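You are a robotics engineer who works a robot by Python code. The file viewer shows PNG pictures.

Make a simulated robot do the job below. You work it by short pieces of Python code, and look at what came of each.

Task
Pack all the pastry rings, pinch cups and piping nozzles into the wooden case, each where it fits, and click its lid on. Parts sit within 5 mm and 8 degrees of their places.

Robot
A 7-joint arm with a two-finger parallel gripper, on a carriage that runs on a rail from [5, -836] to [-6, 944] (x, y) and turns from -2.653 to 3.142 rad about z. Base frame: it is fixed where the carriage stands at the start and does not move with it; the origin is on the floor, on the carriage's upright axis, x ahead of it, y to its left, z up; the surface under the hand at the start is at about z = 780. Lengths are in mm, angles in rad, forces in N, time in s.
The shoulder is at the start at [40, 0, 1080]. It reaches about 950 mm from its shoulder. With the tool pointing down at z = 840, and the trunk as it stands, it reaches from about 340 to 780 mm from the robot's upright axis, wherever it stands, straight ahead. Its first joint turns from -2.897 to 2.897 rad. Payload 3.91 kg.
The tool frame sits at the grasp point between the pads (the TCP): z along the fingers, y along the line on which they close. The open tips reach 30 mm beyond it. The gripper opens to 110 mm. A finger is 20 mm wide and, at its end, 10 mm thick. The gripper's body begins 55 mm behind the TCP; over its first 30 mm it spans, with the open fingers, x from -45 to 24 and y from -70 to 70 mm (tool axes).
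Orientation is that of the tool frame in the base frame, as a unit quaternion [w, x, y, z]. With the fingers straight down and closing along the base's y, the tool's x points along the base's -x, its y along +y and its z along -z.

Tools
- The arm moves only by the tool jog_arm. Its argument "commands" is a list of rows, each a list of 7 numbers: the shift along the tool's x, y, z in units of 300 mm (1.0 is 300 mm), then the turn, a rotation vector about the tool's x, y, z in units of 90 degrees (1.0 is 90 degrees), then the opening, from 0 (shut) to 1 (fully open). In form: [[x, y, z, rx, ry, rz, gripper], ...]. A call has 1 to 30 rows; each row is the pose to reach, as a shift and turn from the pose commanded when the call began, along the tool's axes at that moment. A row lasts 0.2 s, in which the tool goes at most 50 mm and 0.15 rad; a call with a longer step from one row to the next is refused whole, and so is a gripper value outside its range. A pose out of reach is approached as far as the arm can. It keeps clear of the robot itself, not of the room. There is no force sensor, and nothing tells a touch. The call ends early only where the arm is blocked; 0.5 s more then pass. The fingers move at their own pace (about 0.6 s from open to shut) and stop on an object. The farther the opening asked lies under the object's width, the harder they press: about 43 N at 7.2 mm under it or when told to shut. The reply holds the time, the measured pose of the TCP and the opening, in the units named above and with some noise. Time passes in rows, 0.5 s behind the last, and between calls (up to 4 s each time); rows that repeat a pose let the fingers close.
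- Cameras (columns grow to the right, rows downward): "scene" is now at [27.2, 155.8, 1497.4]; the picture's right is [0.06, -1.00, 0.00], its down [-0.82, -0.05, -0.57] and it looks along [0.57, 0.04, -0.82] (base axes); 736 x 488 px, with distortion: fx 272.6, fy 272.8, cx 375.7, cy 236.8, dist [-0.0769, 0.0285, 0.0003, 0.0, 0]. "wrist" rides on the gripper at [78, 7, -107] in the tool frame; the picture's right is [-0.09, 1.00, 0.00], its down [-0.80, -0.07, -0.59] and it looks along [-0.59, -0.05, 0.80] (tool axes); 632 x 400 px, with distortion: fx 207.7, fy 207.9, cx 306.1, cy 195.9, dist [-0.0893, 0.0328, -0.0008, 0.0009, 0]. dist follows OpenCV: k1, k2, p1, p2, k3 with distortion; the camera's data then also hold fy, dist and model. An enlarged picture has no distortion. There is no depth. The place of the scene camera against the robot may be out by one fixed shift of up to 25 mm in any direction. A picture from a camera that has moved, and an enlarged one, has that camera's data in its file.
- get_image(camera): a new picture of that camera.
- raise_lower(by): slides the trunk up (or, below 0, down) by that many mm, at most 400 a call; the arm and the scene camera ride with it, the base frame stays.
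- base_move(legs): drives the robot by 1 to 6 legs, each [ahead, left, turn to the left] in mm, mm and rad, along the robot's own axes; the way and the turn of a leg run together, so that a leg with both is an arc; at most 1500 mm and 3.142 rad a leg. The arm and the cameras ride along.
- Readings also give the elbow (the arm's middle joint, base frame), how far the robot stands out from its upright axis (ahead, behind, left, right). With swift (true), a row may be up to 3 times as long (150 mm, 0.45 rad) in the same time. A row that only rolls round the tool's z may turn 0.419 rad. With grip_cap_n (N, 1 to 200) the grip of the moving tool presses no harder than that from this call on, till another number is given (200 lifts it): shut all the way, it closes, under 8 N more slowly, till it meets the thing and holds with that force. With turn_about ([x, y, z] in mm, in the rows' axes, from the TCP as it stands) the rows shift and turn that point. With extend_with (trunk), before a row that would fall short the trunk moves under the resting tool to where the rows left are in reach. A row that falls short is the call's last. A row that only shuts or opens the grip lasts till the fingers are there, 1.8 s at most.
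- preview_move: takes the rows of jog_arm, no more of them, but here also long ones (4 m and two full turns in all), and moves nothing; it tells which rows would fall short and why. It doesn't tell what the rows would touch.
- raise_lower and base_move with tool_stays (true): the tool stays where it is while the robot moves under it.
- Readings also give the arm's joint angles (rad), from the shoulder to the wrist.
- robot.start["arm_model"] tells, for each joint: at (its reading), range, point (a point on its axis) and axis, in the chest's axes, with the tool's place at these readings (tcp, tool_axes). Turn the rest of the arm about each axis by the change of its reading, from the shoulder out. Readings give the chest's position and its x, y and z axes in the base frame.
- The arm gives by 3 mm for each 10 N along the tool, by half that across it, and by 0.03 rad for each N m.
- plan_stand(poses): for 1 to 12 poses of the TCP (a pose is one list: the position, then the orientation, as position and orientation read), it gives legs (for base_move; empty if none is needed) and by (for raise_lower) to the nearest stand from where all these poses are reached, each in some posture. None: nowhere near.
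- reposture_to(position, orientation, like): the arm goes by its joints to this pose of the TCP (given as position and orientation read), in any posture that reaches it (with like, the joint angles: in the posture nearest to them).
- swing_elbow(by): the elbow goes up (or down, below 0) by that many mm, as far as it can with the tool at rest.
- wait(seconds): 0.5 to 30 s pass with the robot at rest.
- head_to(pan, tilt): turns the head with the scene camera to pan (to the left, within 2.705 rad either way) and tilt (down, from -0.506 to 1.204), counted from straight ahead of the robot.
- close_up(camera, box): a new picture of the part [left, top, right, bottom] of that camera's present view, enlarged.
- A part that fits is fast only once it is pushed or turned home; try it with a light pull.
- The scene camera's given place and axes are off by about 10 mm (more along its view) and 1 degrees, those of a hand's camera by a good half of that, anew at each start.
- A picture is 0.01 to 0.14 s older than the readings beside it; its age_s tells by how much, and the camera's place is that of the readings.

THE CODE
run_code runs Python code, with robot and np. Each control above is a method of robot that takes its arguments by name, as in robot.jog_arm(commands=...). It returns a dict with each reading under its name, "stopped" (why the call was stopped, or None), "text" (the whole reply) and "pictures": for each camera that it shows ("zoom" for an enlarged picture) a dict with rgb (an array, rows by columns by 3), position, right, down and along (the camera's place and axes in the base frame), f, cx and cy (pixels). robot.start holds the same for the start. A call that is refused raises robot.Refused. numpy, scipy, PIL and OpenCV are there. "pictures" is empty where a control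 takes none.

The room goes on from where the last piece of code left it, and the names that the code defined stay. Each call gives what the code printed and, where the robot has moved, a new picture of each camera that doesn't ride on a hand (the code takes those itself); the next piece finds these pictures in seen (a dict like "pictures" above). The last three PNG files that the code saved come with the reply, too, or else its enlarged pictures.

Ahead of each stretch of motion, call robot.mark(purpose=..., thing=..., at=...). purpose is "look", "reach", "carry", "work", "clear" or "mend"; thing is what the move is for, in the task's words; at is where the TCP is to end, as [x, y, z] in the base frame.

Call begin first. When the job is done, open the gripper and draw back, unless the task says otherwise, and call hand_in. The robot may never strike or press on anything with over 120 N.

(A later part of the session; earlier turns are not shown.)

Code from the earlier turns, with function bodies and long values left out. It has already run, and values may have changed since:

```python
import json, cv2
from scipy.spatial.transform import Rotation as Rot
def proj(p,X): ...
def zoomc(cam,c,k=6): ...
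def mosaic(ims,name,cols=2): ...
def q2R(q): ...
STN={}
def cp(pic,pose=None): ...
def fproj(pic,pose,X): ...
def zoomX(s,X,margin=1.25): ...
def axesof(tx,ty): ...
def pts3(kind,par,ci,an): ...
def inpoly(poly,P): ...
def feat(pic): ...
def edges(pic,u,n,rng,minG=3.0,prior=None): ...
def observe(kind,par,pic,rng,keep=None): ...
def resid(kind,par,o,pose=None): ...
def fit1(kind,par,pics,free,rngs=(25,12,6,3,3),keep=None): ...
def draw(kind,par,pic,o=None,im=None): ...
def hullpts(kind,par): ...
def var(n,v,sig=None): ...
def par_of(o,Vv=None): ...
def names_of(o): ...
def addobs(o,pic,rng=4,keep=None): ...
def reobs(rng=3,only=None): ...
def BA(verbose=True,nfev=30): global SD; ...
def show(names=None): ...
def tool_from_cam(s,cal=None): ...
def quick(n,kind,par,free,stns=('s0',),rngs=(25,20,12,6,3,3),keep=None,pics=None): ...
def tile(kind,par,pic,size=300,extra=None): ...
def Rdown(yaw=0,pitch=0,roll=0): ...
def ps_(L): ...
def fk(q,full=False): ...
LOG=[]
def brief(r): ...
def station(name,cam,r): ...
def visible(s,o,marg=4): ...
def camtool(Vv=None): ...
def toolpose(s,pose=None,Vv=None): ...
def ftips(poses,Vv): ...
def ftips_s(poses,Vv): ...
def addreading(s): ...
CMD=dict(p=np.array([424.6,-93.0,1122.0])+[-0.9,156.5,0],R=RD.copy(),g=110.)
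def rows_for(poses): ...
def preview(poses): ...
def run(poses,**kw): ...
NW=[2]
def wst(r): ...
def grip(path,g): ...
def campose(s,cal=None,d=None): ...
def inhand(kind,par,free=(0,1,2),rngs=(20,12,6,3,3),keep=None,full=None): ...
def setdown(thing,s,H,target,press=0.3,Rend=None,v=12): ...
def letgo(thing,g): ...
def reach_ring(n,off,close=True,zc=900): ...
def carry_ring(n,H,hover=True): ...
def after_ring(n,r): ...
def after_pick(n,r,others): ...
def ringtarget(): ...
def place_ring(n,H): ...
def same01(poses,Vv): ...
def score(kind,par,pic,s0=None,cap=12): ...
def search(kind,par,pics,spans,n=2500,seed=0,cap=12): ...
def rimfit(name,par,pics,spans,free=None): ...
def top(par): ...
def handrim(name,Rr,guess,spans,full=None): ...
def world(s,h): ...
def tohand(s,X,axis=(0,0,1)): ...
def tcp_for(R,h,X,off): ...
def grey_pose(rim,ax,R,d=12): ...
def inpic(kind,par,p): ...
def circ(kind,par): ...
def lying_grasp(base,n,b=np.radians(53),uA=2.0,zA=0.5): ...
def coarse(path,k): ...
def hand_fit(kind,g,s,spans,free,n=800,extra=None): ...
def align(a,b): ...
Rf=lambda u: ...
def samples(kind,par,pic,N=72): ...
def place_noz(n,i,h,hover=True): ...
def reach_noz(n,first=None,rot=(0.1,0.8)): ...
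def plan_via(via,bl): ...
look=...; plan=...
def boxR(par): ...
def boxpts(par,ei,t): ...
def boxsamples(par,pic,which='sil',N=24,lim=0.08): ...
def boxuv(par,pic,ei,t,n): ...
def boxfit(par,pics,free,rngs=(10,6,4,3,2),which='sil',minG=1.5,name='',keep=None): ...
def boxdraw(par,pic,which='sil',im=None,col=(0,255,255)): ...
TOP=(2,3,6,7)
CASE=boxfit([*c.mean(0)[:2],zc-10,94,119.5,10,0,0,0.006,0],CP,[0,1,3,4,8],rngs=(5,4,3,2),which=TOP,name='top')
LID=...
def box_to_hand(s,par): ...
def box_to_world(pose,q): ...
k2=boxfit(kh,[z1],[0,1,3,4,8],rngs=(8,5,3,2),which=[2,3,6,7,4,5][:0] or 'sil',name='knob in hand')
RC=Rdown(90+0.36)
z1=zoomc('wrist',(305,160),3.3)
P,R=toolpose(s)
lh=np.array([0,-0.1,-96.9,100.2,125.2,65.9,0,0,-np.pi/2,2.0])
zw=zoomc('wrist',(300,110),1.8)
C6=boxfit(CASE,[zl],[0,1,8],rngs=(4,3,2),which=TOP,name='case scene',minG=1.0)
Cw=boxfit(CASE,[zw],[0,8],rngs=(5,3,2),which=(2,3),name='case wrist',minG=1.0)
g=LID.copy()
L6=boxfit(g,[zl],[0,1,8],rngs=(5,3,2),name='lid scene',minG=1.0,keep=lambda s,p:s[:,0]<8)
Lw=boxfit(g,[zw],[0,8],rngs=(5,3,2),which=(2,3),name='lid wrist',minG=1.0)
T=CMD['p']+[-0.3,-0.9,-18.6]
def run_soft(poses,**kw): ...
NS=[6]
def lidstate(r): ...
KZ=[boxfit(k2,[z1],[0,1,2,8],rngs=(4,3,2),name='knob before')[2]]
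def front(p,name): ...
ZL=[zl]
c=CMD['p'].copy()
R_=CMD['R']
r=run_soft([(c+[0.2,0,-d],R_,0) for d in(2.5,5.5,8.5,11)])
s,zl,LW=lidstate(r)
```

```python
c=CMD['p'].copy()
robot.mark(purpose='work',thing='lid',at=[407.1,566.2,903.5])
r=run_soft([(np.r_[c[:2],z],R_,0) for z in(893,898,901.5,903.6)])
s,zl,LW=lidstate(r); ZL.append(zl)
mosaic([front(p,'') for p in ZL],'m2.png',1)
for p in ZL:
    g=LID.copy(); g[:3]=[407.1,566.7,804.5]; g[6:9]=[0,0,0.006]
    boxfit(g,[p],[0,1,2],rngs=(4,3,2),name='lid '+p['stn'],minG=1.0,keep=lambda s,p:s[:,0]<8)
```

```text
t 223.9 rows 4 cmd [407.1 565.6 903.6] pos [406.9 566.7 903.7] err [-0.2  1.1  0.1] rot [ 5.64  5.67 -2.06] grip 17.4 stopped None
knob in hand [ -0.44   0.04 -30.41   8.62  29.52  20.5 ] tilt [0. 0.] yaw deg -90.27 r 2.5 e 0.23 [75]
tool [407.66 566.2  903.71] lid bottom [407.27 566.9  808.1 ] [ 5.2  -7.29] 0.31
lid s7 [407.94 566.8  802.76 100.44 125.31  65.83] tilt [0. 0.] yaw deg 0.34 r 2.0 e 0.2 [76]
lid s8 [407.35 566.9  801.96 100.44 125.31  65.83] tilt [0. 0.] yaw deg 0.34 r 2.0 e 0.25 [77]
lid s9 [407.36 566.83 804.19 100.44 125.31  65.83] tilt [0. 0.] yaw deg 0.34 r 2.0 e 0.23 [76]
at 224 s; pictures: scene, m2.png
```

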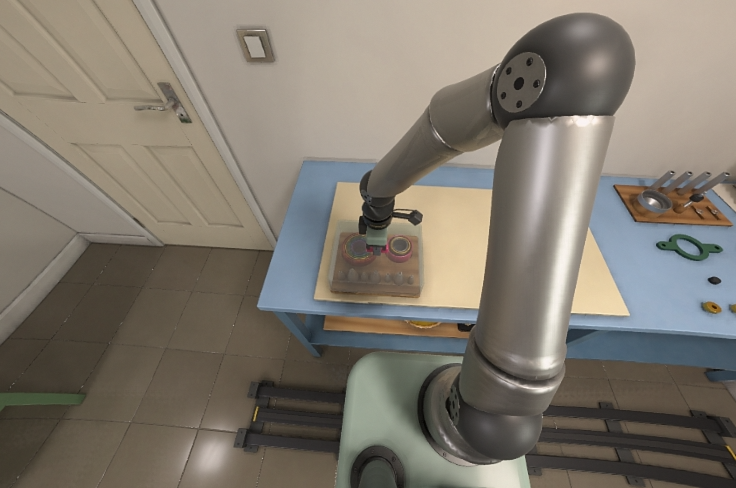

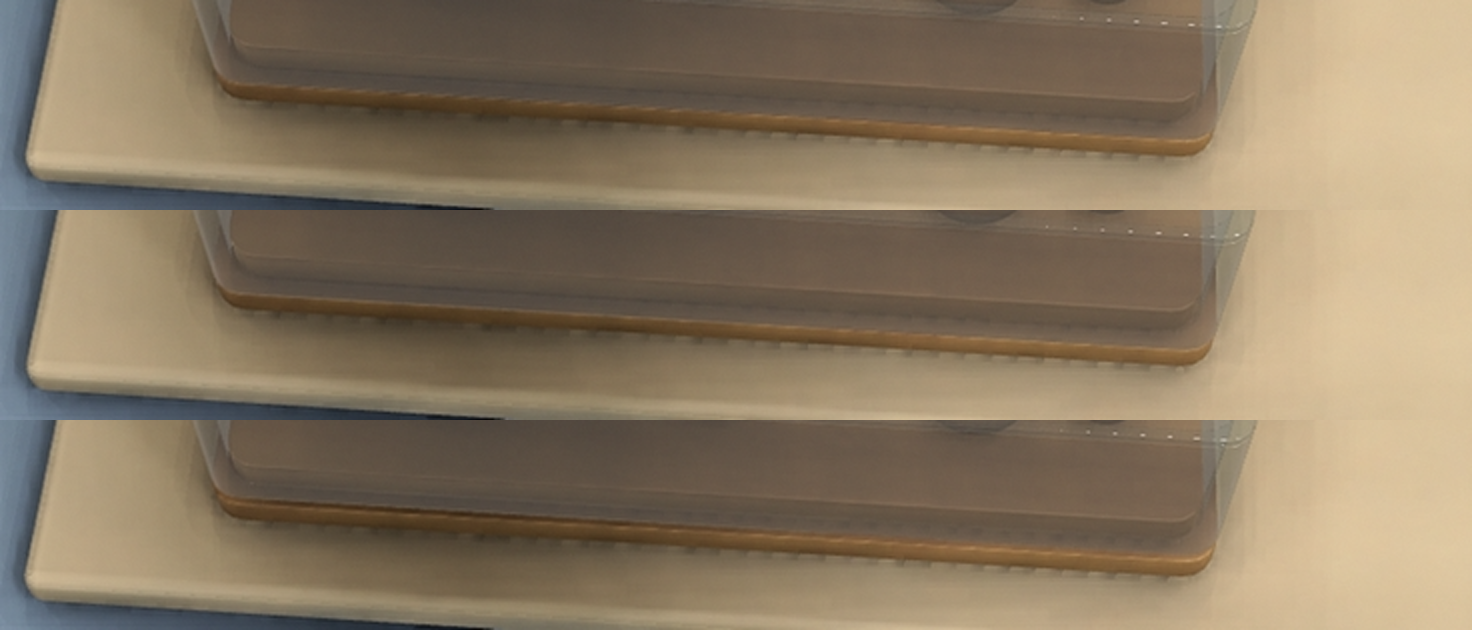

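```python
zn=zoomc('wrist',(305,160),3.3); zn['stn']='tool'
def pinkmask(p):
    a=p['rgb'].astype(float); return (a[...,0]-a[...,1])
A_,B_=pinkmask(z1),pinkmask(zn)
ov=np.stack([np.clip(A_*1.8,0,255),np.clip(B_*1.8,0,255),np.clip(B_*1.8,0,255)],-1).astype(np.uint8)
up=lambda a:cv2.resize(a[70:390,190:440],None,fx=2,fy=2,interpolation=cv2.INTER_CUBIC)
mosaic([up(z1['rgb']),up(zn['rgb']),up(ov)],'m1.png',3)
ims=[]
for sname in('w45','w46'):
    F=STN[sname]['full']; Kc=np.array([[F['f'],0,F['cx']],[0,F['fy'],F['cy']],[0,0,1]]); Kn=np.array([[F['f']*3,0,900],[0,F['f']*3,680],[0,0,1]])
    mx,my=cv2.initUndistortRectifyMap(Kc,np.array(F['dist']),None,Kn,(1300,520),cv2.CV_32FC1)
    p=dict(rgb=cv2.remap(F['rgb'],mx,my,cv2.INTER_CUBIC),f=F['f']*3,cx=900,cy=680,stn=sname,position=F['position']); im=p['rgb'].copy()
    for z,hw,col in((814.55,120,(0,255,255)),(803.4,120,(255,255,0)),(803.4,125,(255,0,255)),(793.4,125,(0,255,0))):
        X=np.array([[407.3+dx+0.0063*hw,566.6-hw+0.0063*dx,z] for dx in np.linspace(-85,85,18)])
        for u in fproj(p,campose(sname),X): cv2.circle(im,(int(u[0]),int(u[1])),2,col,-1)
    ims.append(im)
mosaic(ims,'m2.png',1)
```

```text
at 224 s; pictures: m1.png, m2.png
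```

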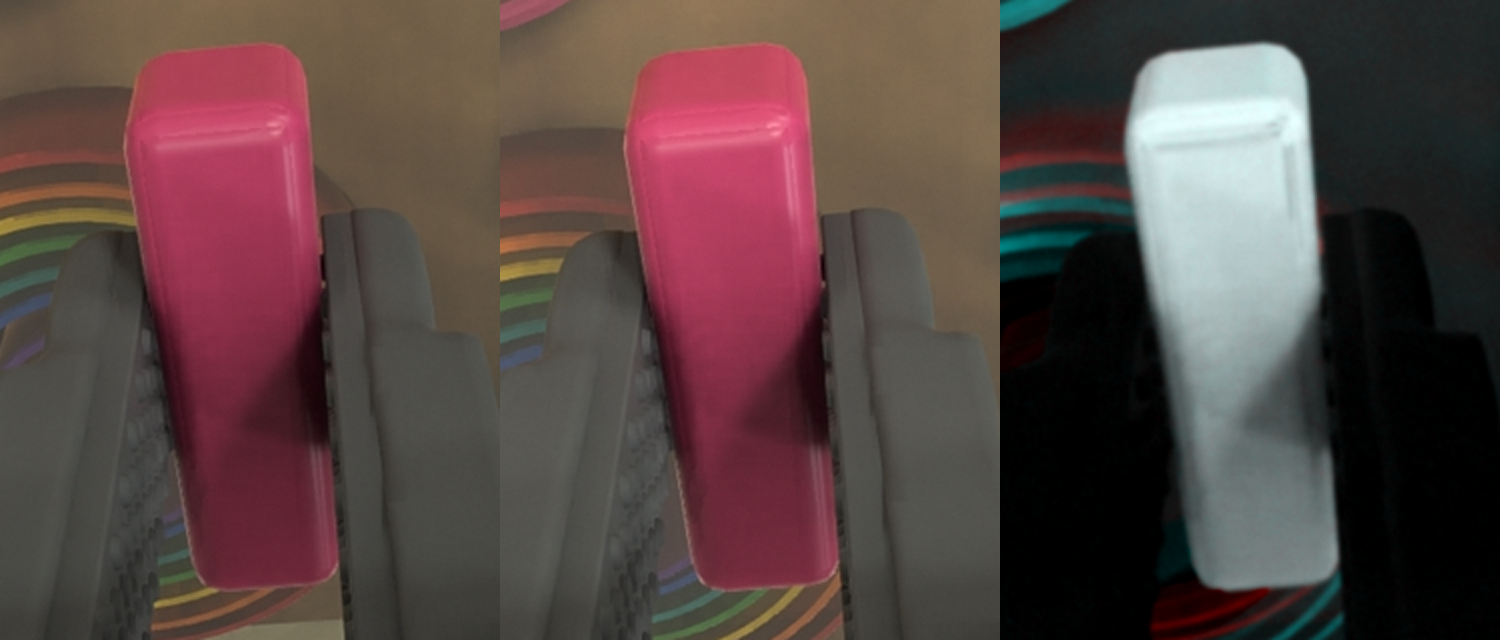

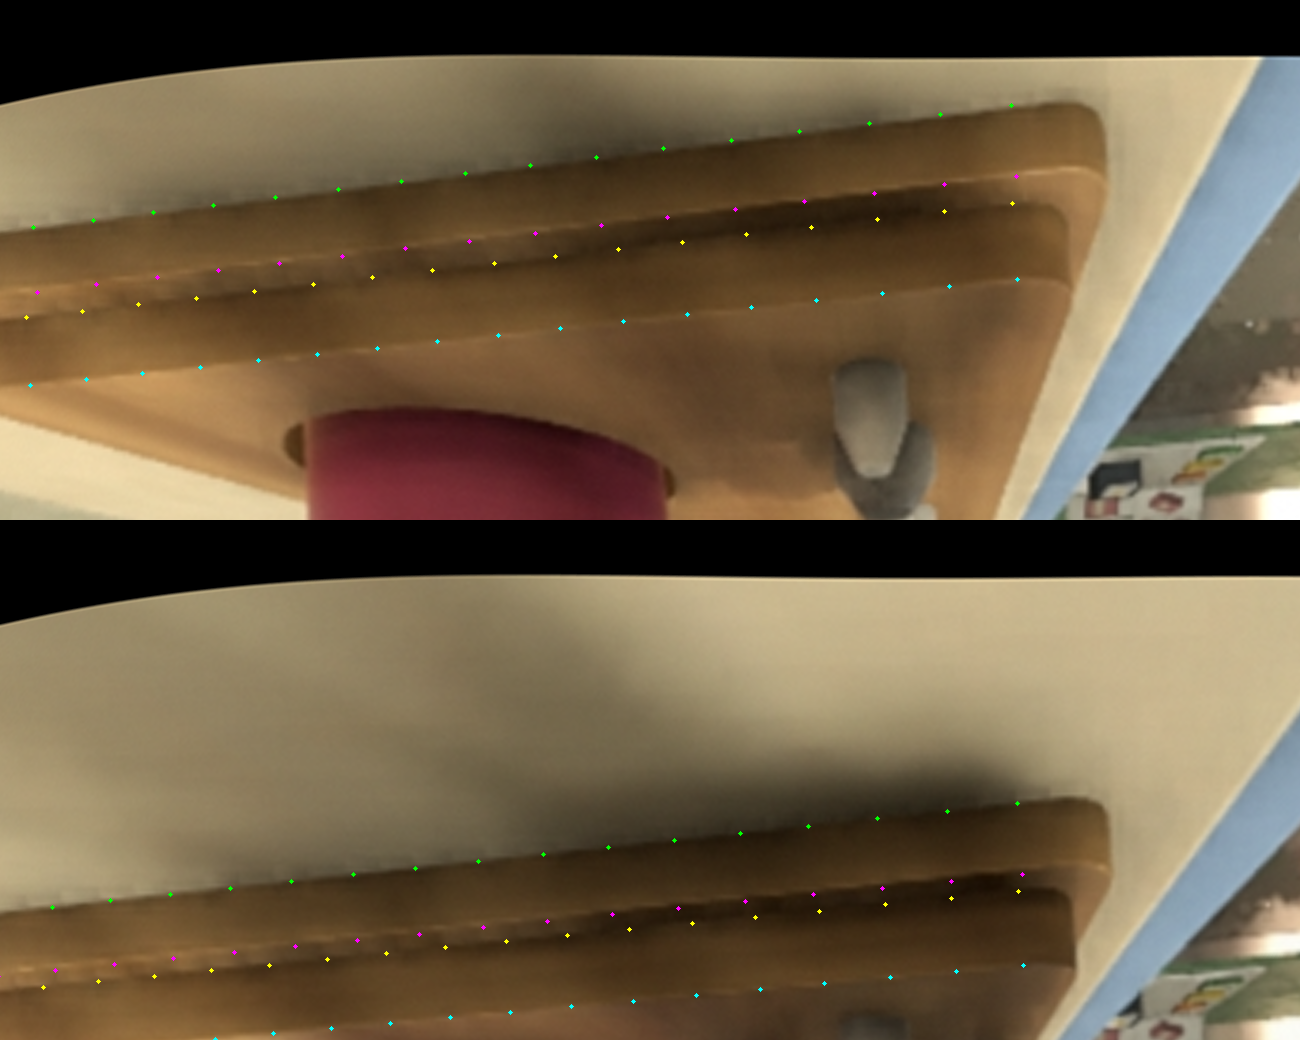

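```python
WP={k:STN[k]['full'] for k in list(STN) if k in('w68','w69','w70')}; print(list(WP),NW)
c=CMD['p'].copy()
robot.mark(purpose='mend',thing='lid',at=[407.2,566.4,900.5])
zs=[908,916,923,926,922,915,909,904.5,900.5,896,891,886,882.5,882.5,882.5,882.5]
r=run_soft([(np.r_[c[:2],z],R_,0) for z in zs]); print(r['text'])
s,zl,LW=lidstate(r); ZL.append(zl); sP=s
ZP=zoomc('wrist',(300,100),2.2); ZP['stn']=s
mosaic([front(p,'') for p in ZL],'m2.png',1)
```

```text
['w68', 'w69', 'w70'] [70]
t 227.2 rows 16 cmd [407.1 565.6 882.5] pos [406.7 565.8 899.5] err [-0.4  0.2 17. ] rot [ 5.66 -2.82  0.77] grip 17.4 stopped None
time_s: 227.2
position: [406.7, 565.8, 899.5]
orientation: [-0.003, 0.709, -0.705, -0.001]
grip_width: 17.4
joint angles: [-0.028, 0.522, 0.501, 2.169, -0.464, 0.55, -0.705]
elbow: [256.7, 406.3, 1392.1]
joints allow a turn about the tool's z of: [5.061, -2.967]
trunk travel left (down, up): [-525.0, 65.0]
robot x, y, heading: [1.1, 381.9, 0.004]
stands out: [467.0, 209.0, 770.0, 1431.0]
chest position: [-4.1, 384.2, 1080.2]
chest axes: [[1.0, 0.0, 0.0019], [0.0, 1.0, 0.0008], [-0.0019, -0.0008, 1.0]]
head pan, tilt: [0.063, 0.963]
knob in hand [ -0.06  -0.06 -31.48   8.62  29.52  20.5 ] tilt [0. 0.] yaw deg -90.11 r 2.5 e 0.34 [77]
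tool [406.82 566.38 900.73] lid bottom [407.13 567.05 804.05] [-2.13 -6.97] 0.41
at 227 s; pictures: scene, m2.png
```

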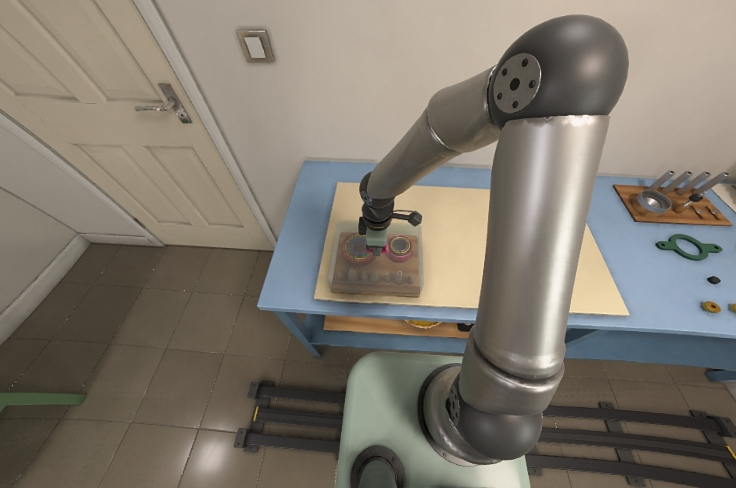

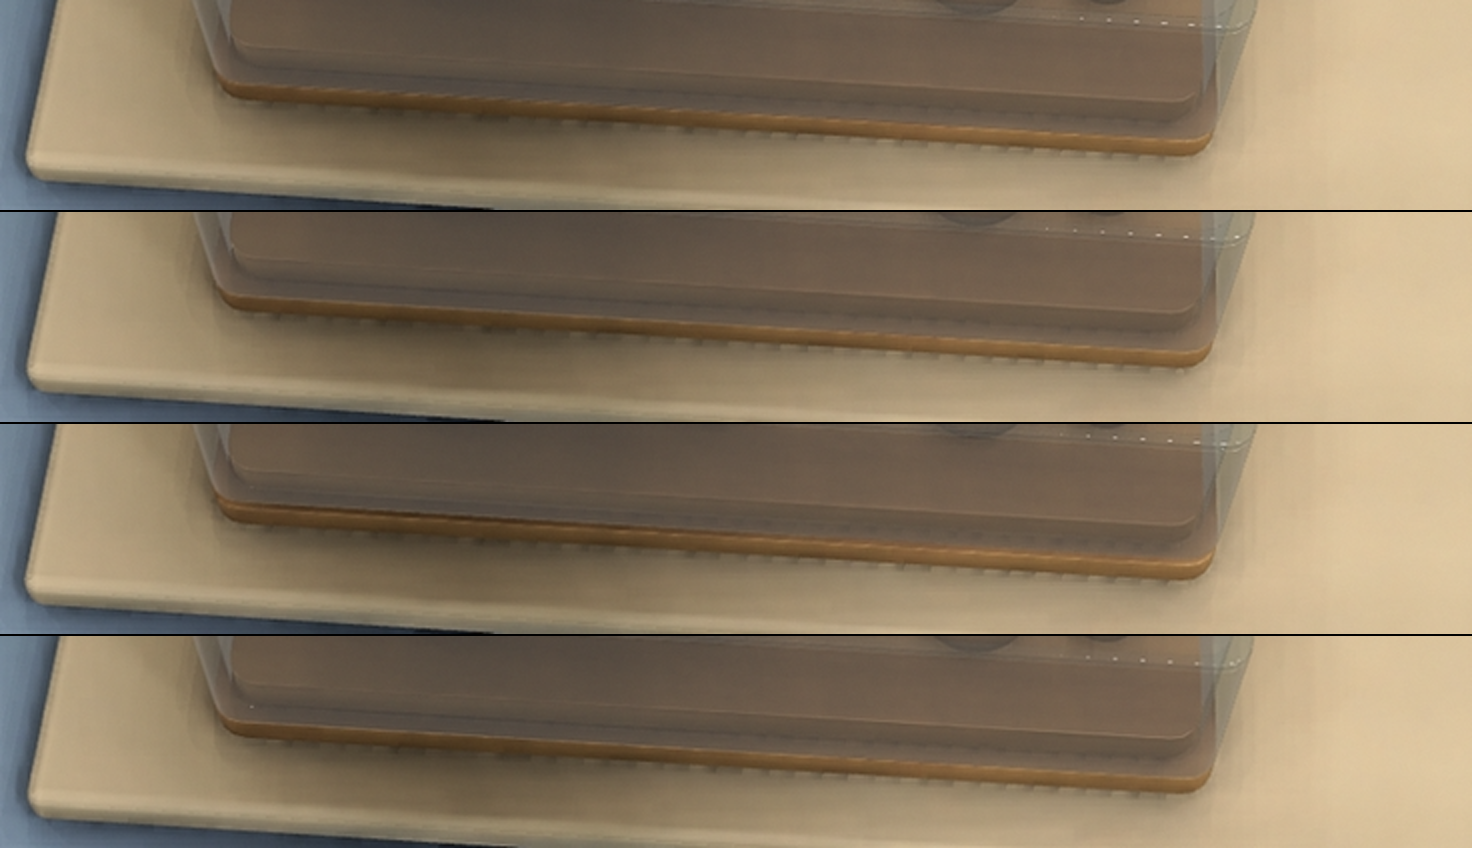

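```python
def rel_case():
    """rims of the cups in hand axes: gives the hand's height over the case"""
    out=[]; s=f'w{NW[0]}'; STN['tool']['full']=dict(STN[s]['full'],stn='tool')
    for X,Rr in(([442.4,504.6,845.4],37.8),):
        x,tl=tohand(s,X); g=np.array([*x,Rr,0,3,*tl]); big=g.copy(); big[3]+=5; pic=zoomX('tool',hullpts('rim',big))
        q,sc=search('rim',g,[pic],{0:1.5,1:1.5,2:2},n=900); q,O,e=fit1('rim',q,[pic],[0,1,2],(2,2)); print('pink rim in hand',q[:3],round(e,2)); out.append(q[:3])
    return out[0]
a0=rel_case()
c=CMD['p'].copy()
robot.mark(purpose='work',thing='lid',at=[407.2,566.4,902.6])
r=run_soft([(np.r_[c[:2],z],R_,0) for z in(888,894,898.5,901.2,902.7)])
s,zl,LW=lidstate(r); ZL.append(zl); a1=rel_case(); print('rise over the pressed state',a0-a1)
mosaic([front(p,'') for p in ZL[2:]],'m2.png',1)
```

```text
pink rim in hand [-62.42 -35.21 -54.6 ] 0.11
t 228.5 rows 5 cmd [407.1 565.6 902.7] pos [407.4 566.1 902.5] err [ 0.3  0.5 -0.2] rot [9.89 4.27 3.6 ] grip 17.4 stopped None
knob in hand [ -0.32  -0.01 -30.51   8.62  29.52  20.5 ] tilt [0. 0.] yaw deg -90.21 r 2.5 e 0.27 [71]
tool [407.03 565.67 903.71] lid bottom [406.92 566.62 808.01] [ 2.21 -9.88] 0.39
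pink rim in hand [-61.89 -35.28 -57.36] 0.12
rise over the pressed state [-0.53  0.07  2.76]
at 229 s; pictures: scene, m2.png
```

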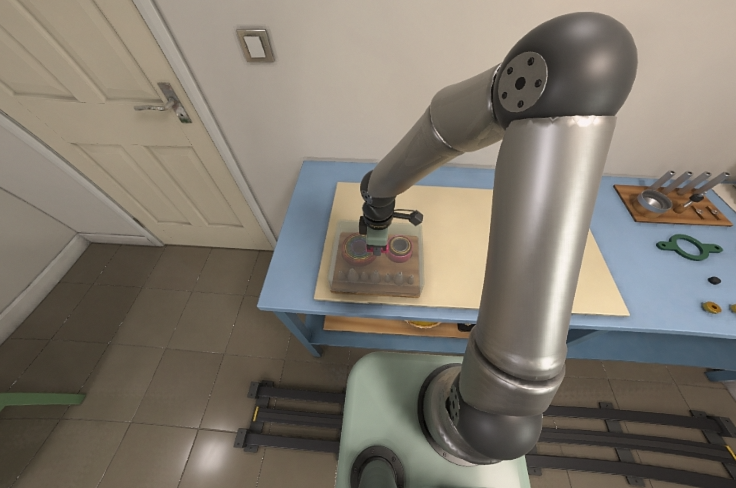

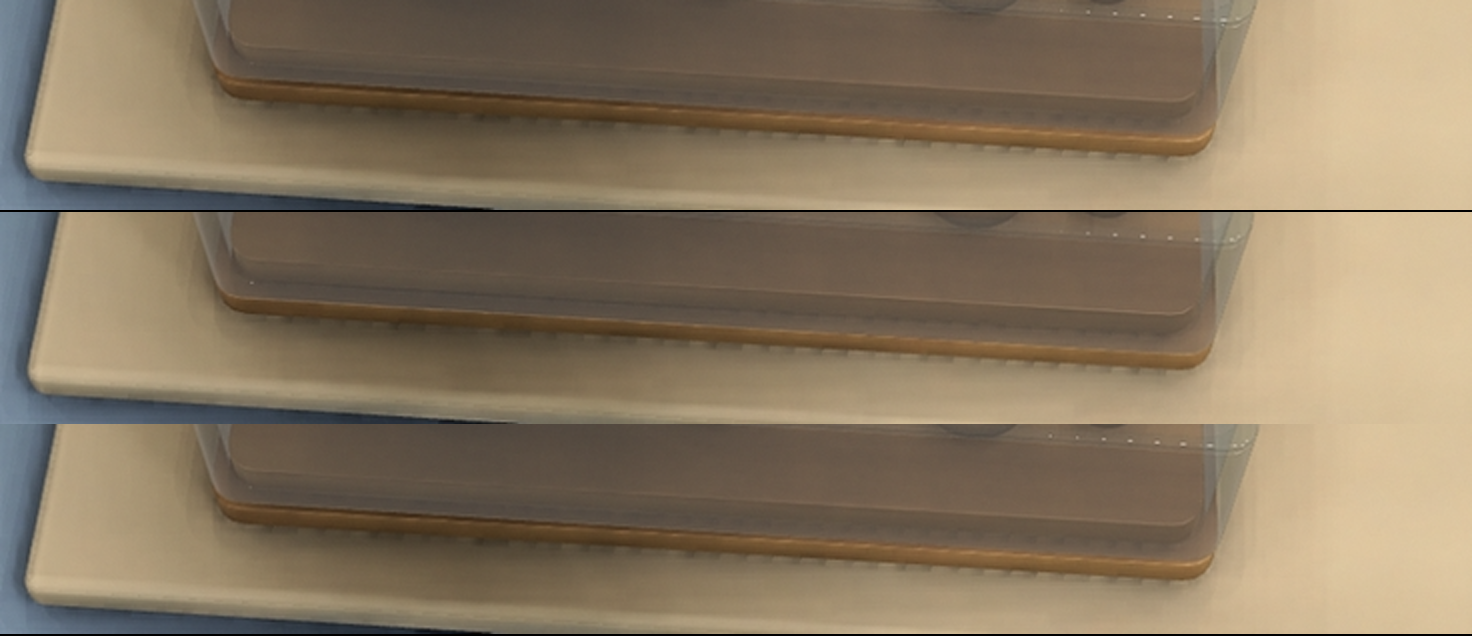

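```python
for k in range(66,NW[0]+1):
    s_=f'w{k}'; rd=STN[s_]['reading']; P,R=toolpose(s_); cm=STN[s_]['cmd']
    ch=np.array(rd['chest axes']); pf,Rf_=fk(rd['joint angles']); pw=np.array(rd['chest position'])+ch.T@pf
    print(s_,'cmd',cm[0],'read',rd['position'],'cam0',toolpose(s_,campose(s_,d=np.zeros(6)))[0],'vis',P,'rot',Rot.from_matrix(R@cm[1].T).as_rotvec()*1000,'chest tilt',rd['chest axes'][0][2],rd['chest axes'][1][2],rd['joint angles'])
zl2=zoomc('scene',proj(cp(STN[f's{NS[0]}']['full']),[307,566,805])[0],6)
zw1=zoomc('wrist',(400,100),4); zw2=zoomc('wrist',(200,100),4)
def enh(a):
    a=a.astype(float); lo,hi=np.percentile(a,[1,99]); return np.clip((a-lo)/(hi-lo)*255,0,255).astype(np.uint8)
mosaic([enh(zl2['rgb']),enh(zw1['rgb']),enh(zw2['rgb']),enh(ZP['rgb'])],'m1.png')
```

```text
w66 cmd [729.  529.5 891.4] read [729.4, 530.6, 890.3] cam0 [729.51 528.89 890.12] vis [729.43 529.46 890.15] rot [ 5.31  1.26 -0.47] chest tilt 0.0 0.0 [-0.042, 1.171, 0.422, 0.843, -0.412, 1.194, -1.051]
w67 cmd [407.2 566.5 917.8] read [409.1, 566.5, 917.7] cam0 [408.17 567.17 918.65] vis [407.74 567.24 918.32] rot [5.08 1.34 1.65] chest tilt -0.0001 0.0 [0.003, 0.483, 0.538, 2.166, -0.428, 0.595, -0.735]
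w68 cmd [406.9 565.6 899.2] read [406.6, 566.4, 902.1] cam0 [406.28 566.   901.77] vis [406.66 566.17 901.87] rot [5.14 1.74 3.12] chest tilt 0.0002 0.0001 [-0.023, 0.517, 0.506, 2.173, -0.461, 0.555, -0.707]
w69 cmd [407.1 565.6 888.2] read [407.2, 566.8, 900.5] cam0 [407.59 567.59 900.78] vis [406.94 566.4  900.83] rot [ 5.93 -1.18  0.3 ] chest tilt 0.0013 0.0006 [-0.028, 0.522, 0.501, 2.169, -0.466, 0.553, -0.703]
w70 cmd [407.1 565.6 903.6] read [406.9, 566.7, 903.7] cam0 [407.87 565.11 903.41] vis [407.69 566.18 903.63] rot [7.26 5.22 0.48] chest tilt -0.0002 -0.0001 [-0.016, 0.513, 0.511, 2.169, -0.452, 0.562, -0.716]
w71 cmd [407.1 565.6 882.5] read [406.7, 565.8, 899.5] cam0 [406.86 565.98 900.42] vis [406.84 566.38 900.7 ] rot [ 6.98 -2.11  2.34] chest tilt 0.0019 0.0008 [-0.028, 0.522, 0.501, 2.169, -0.464, 0.55, -0.705]
w72 cmd [407.1 565.6 902.7] read [407.4, 566.1, 902.5] cam0 [407.31 565.28 903.73] vis [407.03 565.67 903.71] rot [9.89 2.2  1.87] chest tilt -0.0001 -0.0001 [-0.014, 0.511, 0.511, 2.175, -0.45, 0.557, -0.719]
at 229 s; pictures: m1.png
```

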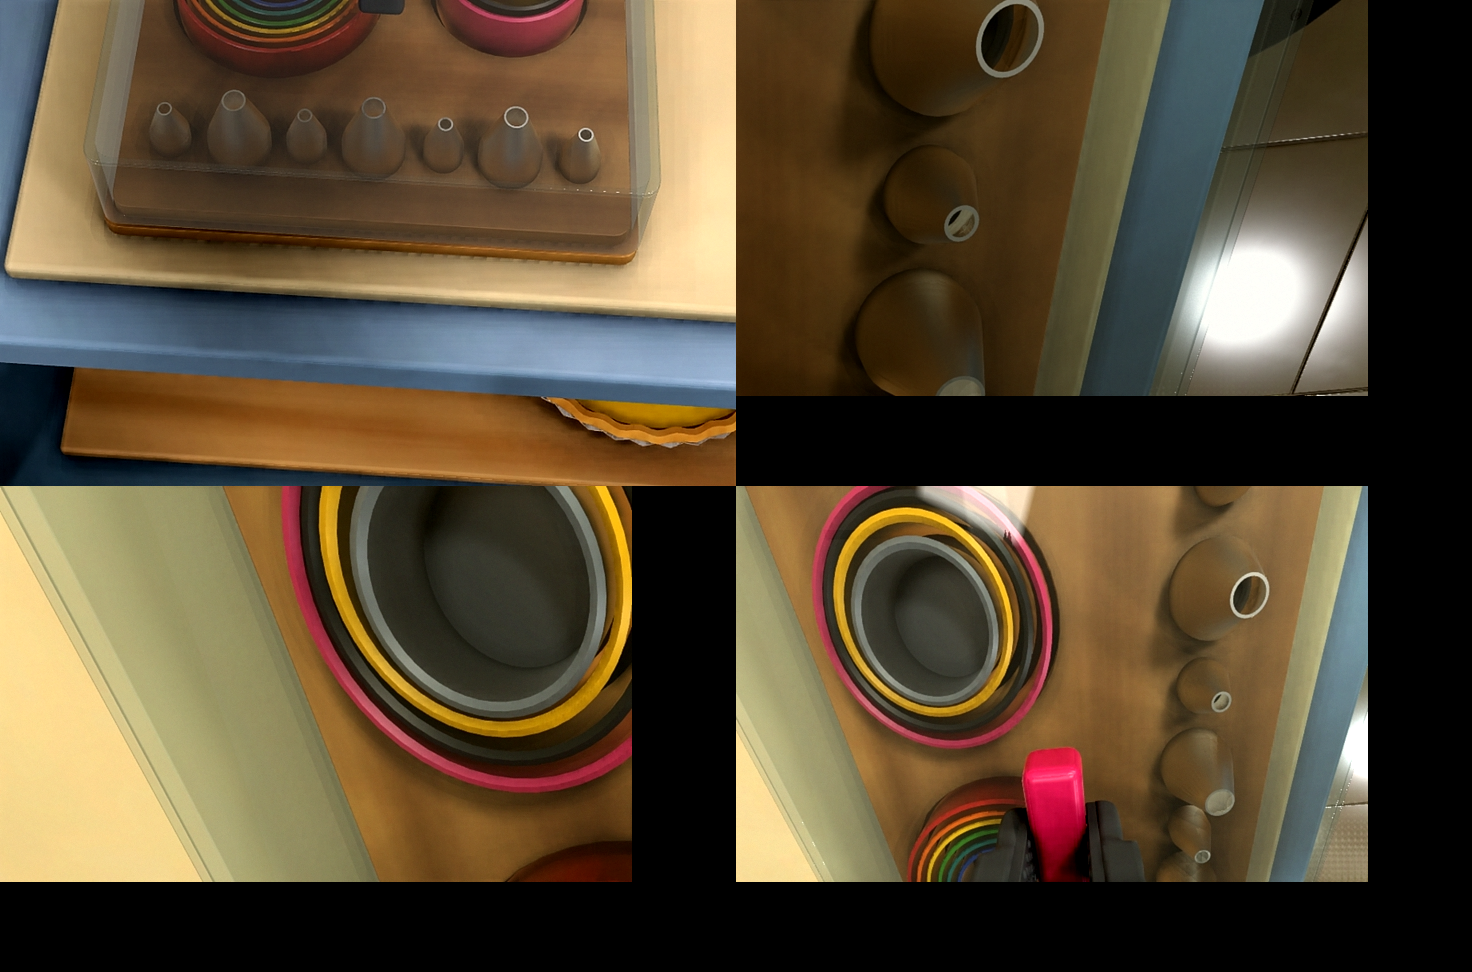

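```python
print([ (l['chest axes'][0][2],l['chest axes'][1][2]) for l in LOG[-28:]])
c=CMD['p'].copy()
robot.mark(purpose='work',thing='lid',at=[407.2,566.4,906])
r=run_soft([(np.r_[c[:2],z],R_,0) for z in(904.4,906.0)]); print(r['chest axes'])
s,zl,LW=lidstate(r); ZL.append(zl); a2=rel_case(); print('rise over the pressed state',a0-a2)
mosaic([front(p,'') for p in ZL[3:]],'m2.png',1)
```

```text
[(0.0, 0.0), (0.0, -0.0002), (0.0, 0.0), (0.0, 0.0), (-0.0001, -0.0001), (0.0, 0.0), (0.0, 0.0), (0.0, 0.0), (0.0, 0.0), (0.0, 0.0), (0.0, 0.0), (0.0, 0.0), (0.0, 0.0), (0.0, 0.0), (0.0, 0.0), (-0.0001, -0.0001), (-0.0001, -0.0001), (0.0, 0.0), (-0.0001, 0.0), (0.0002, 0.0), (0.0001, 0.0), (0.0, 0.0), (-0.0001, 0.0), (0.0002, 0.0001), (0.0013, 0.0006), (-0.0002, -0.0001), (0.0019, 0.0008), (-0.0001, -0.0001)]
t 229.2 rows 2 cmd [407.1 565.6 906. ] pos [407.4 567.1 906.4] err [0.3 1.5 0.4] rot [1.4  4.25 3.6 ] grip 17.4 stopped None
[[1.0, 0.0, 0.0], [0.0, 1.0, -0.0001], [0.0, 0.0001, 1.0]]
knob in hand [ -0.41   0.05 -30.39   8.62  29.52  20.5 ] tilt [0. 0.] yaw deg -90.32 r 2.5 e 0.24 [77]
tool [407.   566.17 906.39] lid bottom [406.85 566.17 810.8 ] [2.63 0.04] 0.43
pink rim in hand [-61.84 -35.2  -60.51] 0.13
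rise over the pressed state [-0.58 -0.01  5.91]
at 229 s; pictures: scene, m2.png
```

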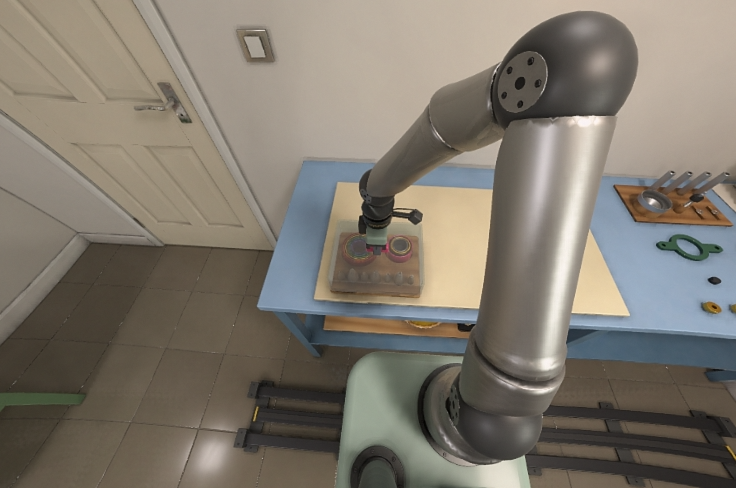

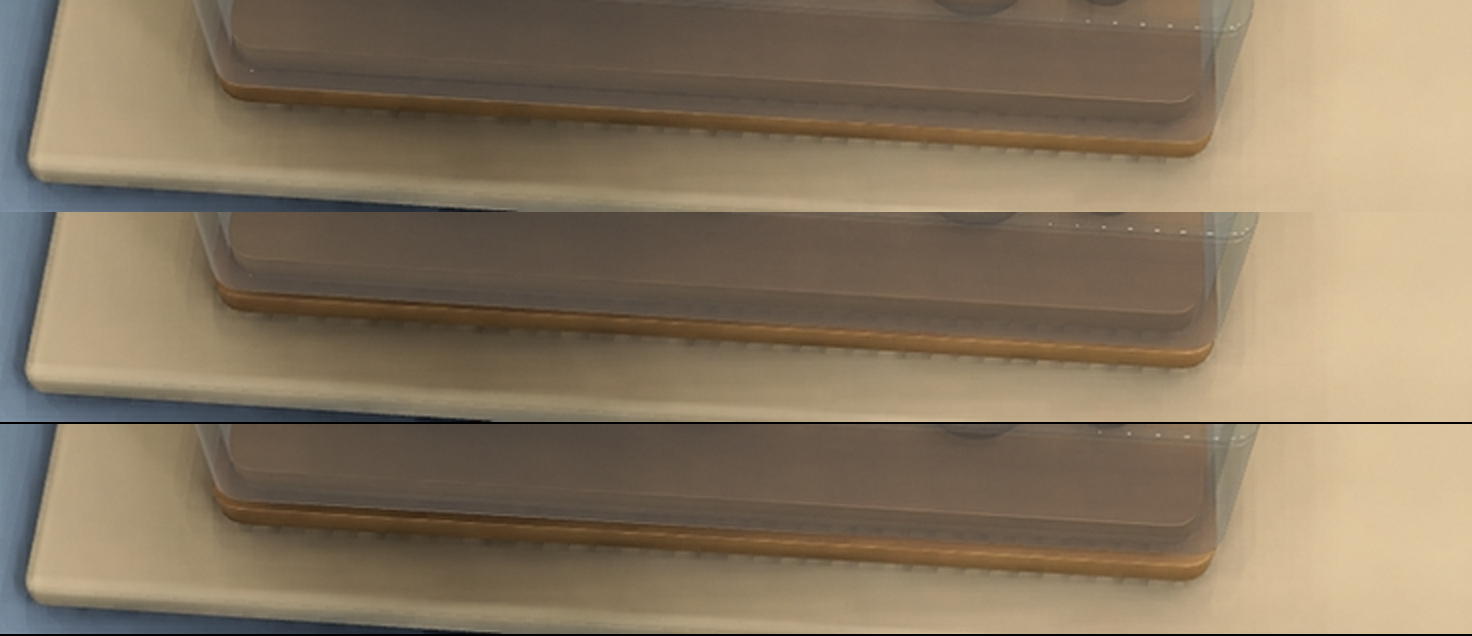

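```python
c=CMD['p'].copy()
robot.mark(purpose='mend',thing='lid',at=[407.2,566.4,900.7])
zs=[912,920,926,923,916,910,905.5,901.5,897,892,887,885,885,885,890,895,898.5,899.7]
r=run_soft([(np.r_[c[:2],z],R_,0) for z in zs]); print(r['chest axes'])
s,zl,LW=lidstate(r); ZL.append(zl); a3=rel_case(); print('rise over the pressed state',a0-a3)
mosaic([front(p,'') for p in [ZL[3],ZL[4],ZL[-1]]],'m2.png',1)
```

```text
t 233.0 rows 18 cmd [407.1 565.6 899.7] pos [407.2 567.5 900. ] err [0.1 1.9 0.3] rot [4.24 1.42 0.77] grip 17.4 stopped None
[[1.0, 0.0, 0.0], [0.0, 1.0, 0.0], [0.0, 0.0, 1.0]]
knob in hand [ -0.15  -0.03 -31.13   8.62  29.52  20.5 ] tilt [0. 0.] yaw deg -90.12 r 2.5 e 0.35 [75]
tool [407.04 566.48 900.79] lid bottom [407.16 566.95 804.46] [-0.25 -4.83] 0.22
pink rim in hand [-62.25 -35.35 -54.66] 0.11
rise over the pressed state [-0.16  0.13  0.07]
at 233 s; pictures: scene, m2.png
```

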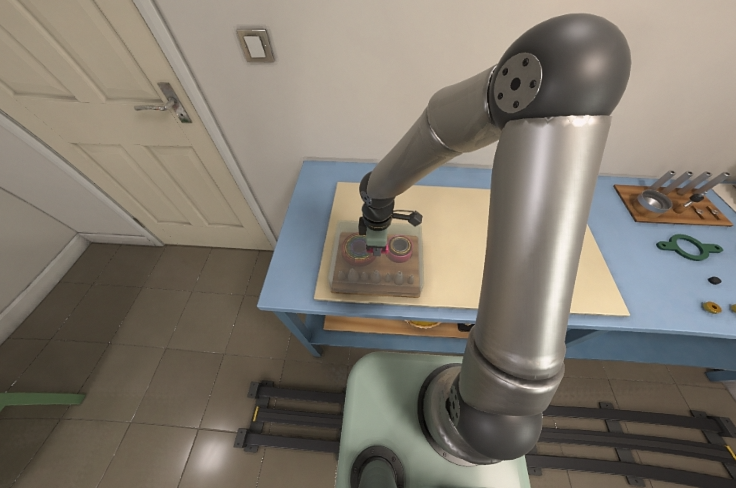

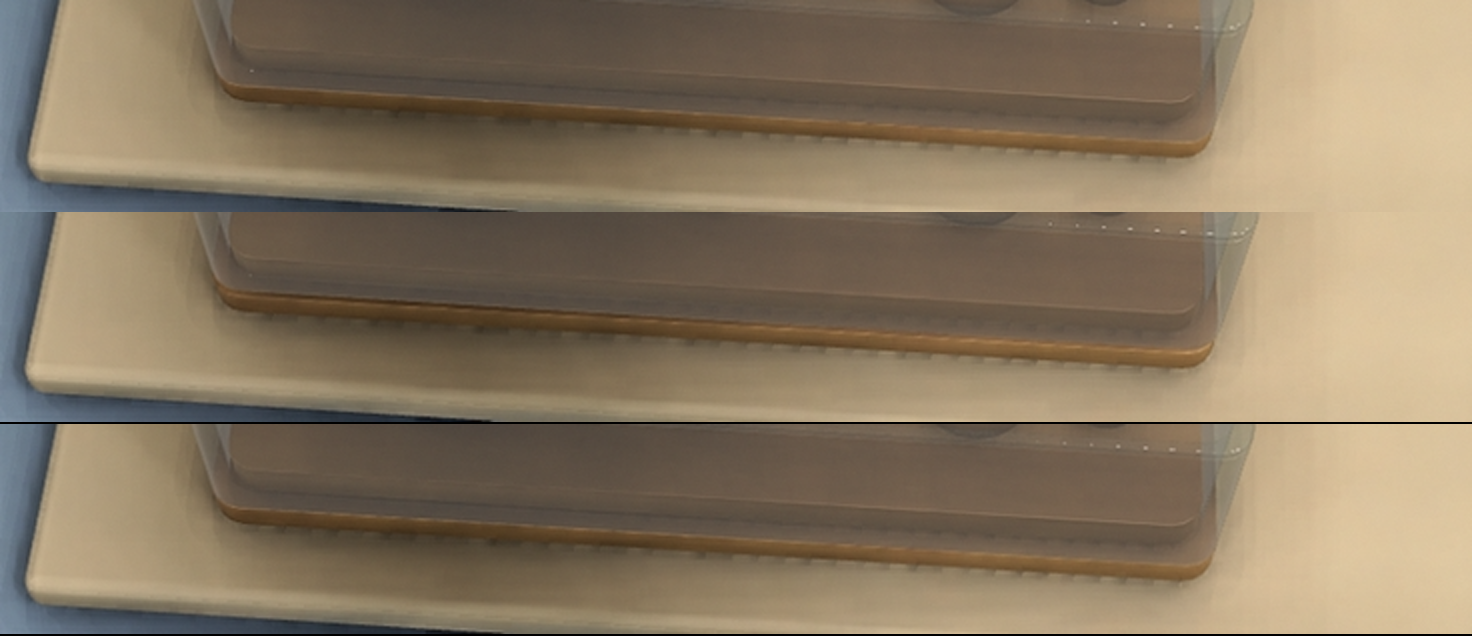

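```python
c=CMD['p'].copy()
robot.mark(purpose='work',thing='lid',at=[407.2,566.4,901.3])
r=run_soft([(np.r_[c[:2],z],R_,0) for z in(900.5,901.2)]); print(r['chest axes'],r['joint angles'],LOG[-2]['joint angles'])
s,zl,LW=lidstate(r); ZL.append(zl); a4=rel_case(); print('rise over the pressed state',a0-a4)
mosaic([front(p,'') for p in [ZL[3],ZL[4],ZL[-1]]],'m2.png',1)
```

```text
t 233.7 rows 2 cmd [407.1 565.6 901.2] pos [407.2 567.5 900. ] err [ 0.1  1.9 -1.2] rot [4.24 1.42 0.77] grip 17.4 stopped None
[[1.0, 0.0, -0.0002], [0.0, 1.0, -0.0002], [0.0002, 0.0002, 1.0]] [-0.03, 0.517, 0.499, 2.175, -0.461, 0.552, -0.707] [-0.03, 0.517, 0.497, 2.175, -0.461, 0.552, -0.705]
knob in hand [ -0.44   0.05 -30.17   8.62  29.52  20.5 ] tilt [0. 0.] yaw deg -90.23 r 2.5 e 0.18 [68]
tool [407.1  566.52 900.68] lid bottom [407.17 566.95 805.32] [ 0.32 -4.53] 0.23
pink rim in hand [-62.26 -35.36 -54.62] 0.12
rise over the pressed state [-0.15  0.14  0.03]
at 234 s; pictures: scene, m2.png
```

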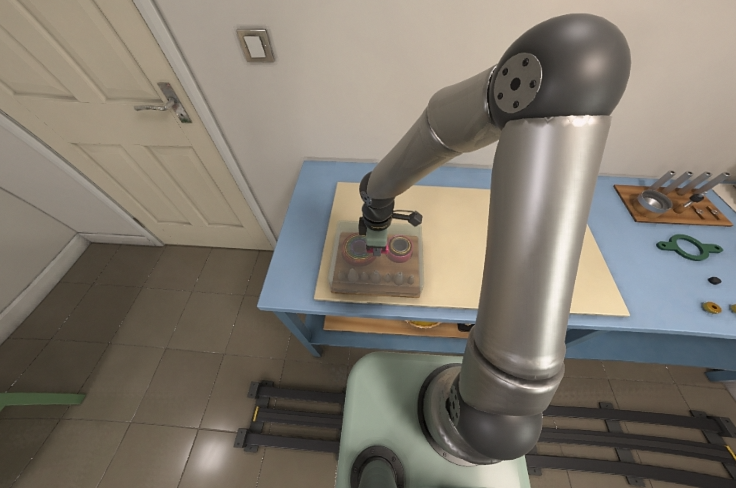

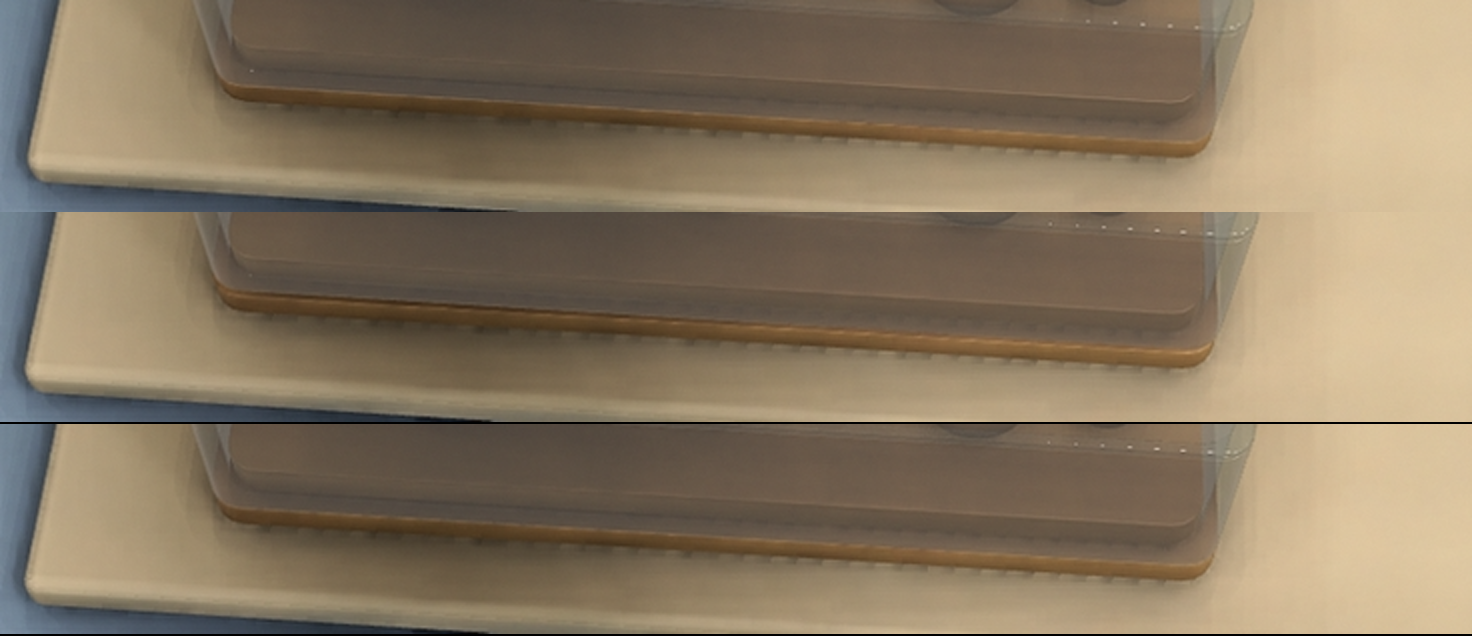

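```python
c=CMD['p'].copy(); end=np.array([425,500,1030.])
robot.mark(purpose='clear',thing='lid',at=list(map(float,end)))
p0=np.r_[c[:2],899.6]
r=run_soft([(p0,R_,0),(p0,R_,44)],grip_cap_n=200)
assert r['grip_width']>38
s=wst(r); a5=rel_case(); z5=zoomc('wrist',(305,160),3.3)
r=run(plan([[c[0],c[1],985],end],blend=[45],v0=8,v1=8,g=110,gspan=(0.3,0.8))); s=wst(r)
SF=station('sF','scene',r); look('sF',['red2','pink2'],rngs=(6,4,3),maxe=1.2,minfrac=0.2); look(s,['red2','pink2'],rngs=(8,5,3),maxe=1.2,minfrac=0.2); BA(False)
zl=zoomc('scene',proj(cp(SF),[400,566,835])[0],5.6); zl['stn']='sF'; ZL.append(zl)
for p in [ZL[3],ZL[4],ZL[-2],ZL[-1]]:
    g=LID.copy(); g[:3]=[407.3,566.7,803]; g[6:9]=[0,0,0.006]
    boxfit(g,[p],[0,1,2,8],rngs=(4,3,2),name='lid '+p['stn'],minG=1.0,keep=lambda s,p:s[:,0]<8)
mosaic([zl,STN[s]['full']],'m1.png'); mosaic([front(p,'') for p in [ZL[3],ZL[4],ZL[-1]]],'m2.png',1)
```

```text
t 234.4 rows 2 cmd [407.1 565.6 899.6] pos [408.  565.5 900. ] err [ 0.9 -0.1  0.4] rot [2.82 2.83 2.18] grip 44.5 stopped None
pink rim in hand [-61.11 -35.02 -54.6 ] 0.11
t 236.3 rows 7 cmd [ 425.  500. 1030.] err [ 0.9 -0.2  1.8] rot [-0.01  5.66  3.6 ] grip 109.7 stopped None q [0.283, 0.237, 0.639, 2.098, -0.18, 0.867, -1.115] chest z 1080.3
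sF red2 shift [ 0.19 -0.04] e 0.44 frac 0.6 
sF pink2 shift [ 0.05 -0.03] e 0.46 frac 0.64 
w77 red2 shift [ 1.12 -0.82] e 0.53 frac 0.51 
w77 pink2 shift [ 0.93 -0.86] e 0.18 frac 0.84 
lid s10 [407.29 567.03 801.6  100.44 125.31  65.83] tilt [0. 0.] yaw deg 0.35 r 2.0 e 0.2 [73]
lid s11 [407.5  566.44 804.66 100.44 125.31  65.83] tilt [0. 0.] yaw deg 0.33 r 2.0 e 0.13 [73]
lid s14 [407.58 566.96 801.8  100.44 125.31  65.83] tilt [0. 0.] yaw deg 0.38 r 2.0 e 0.21 [76]
lid sF [408.18 566.61 802.8  100.44 125.31  65.83] tilt [0. 0.] yaw deg 0.34 r 2.0 e 0.13 [84]
at 236 s; pictures: scene, m1.png, m2.png
```

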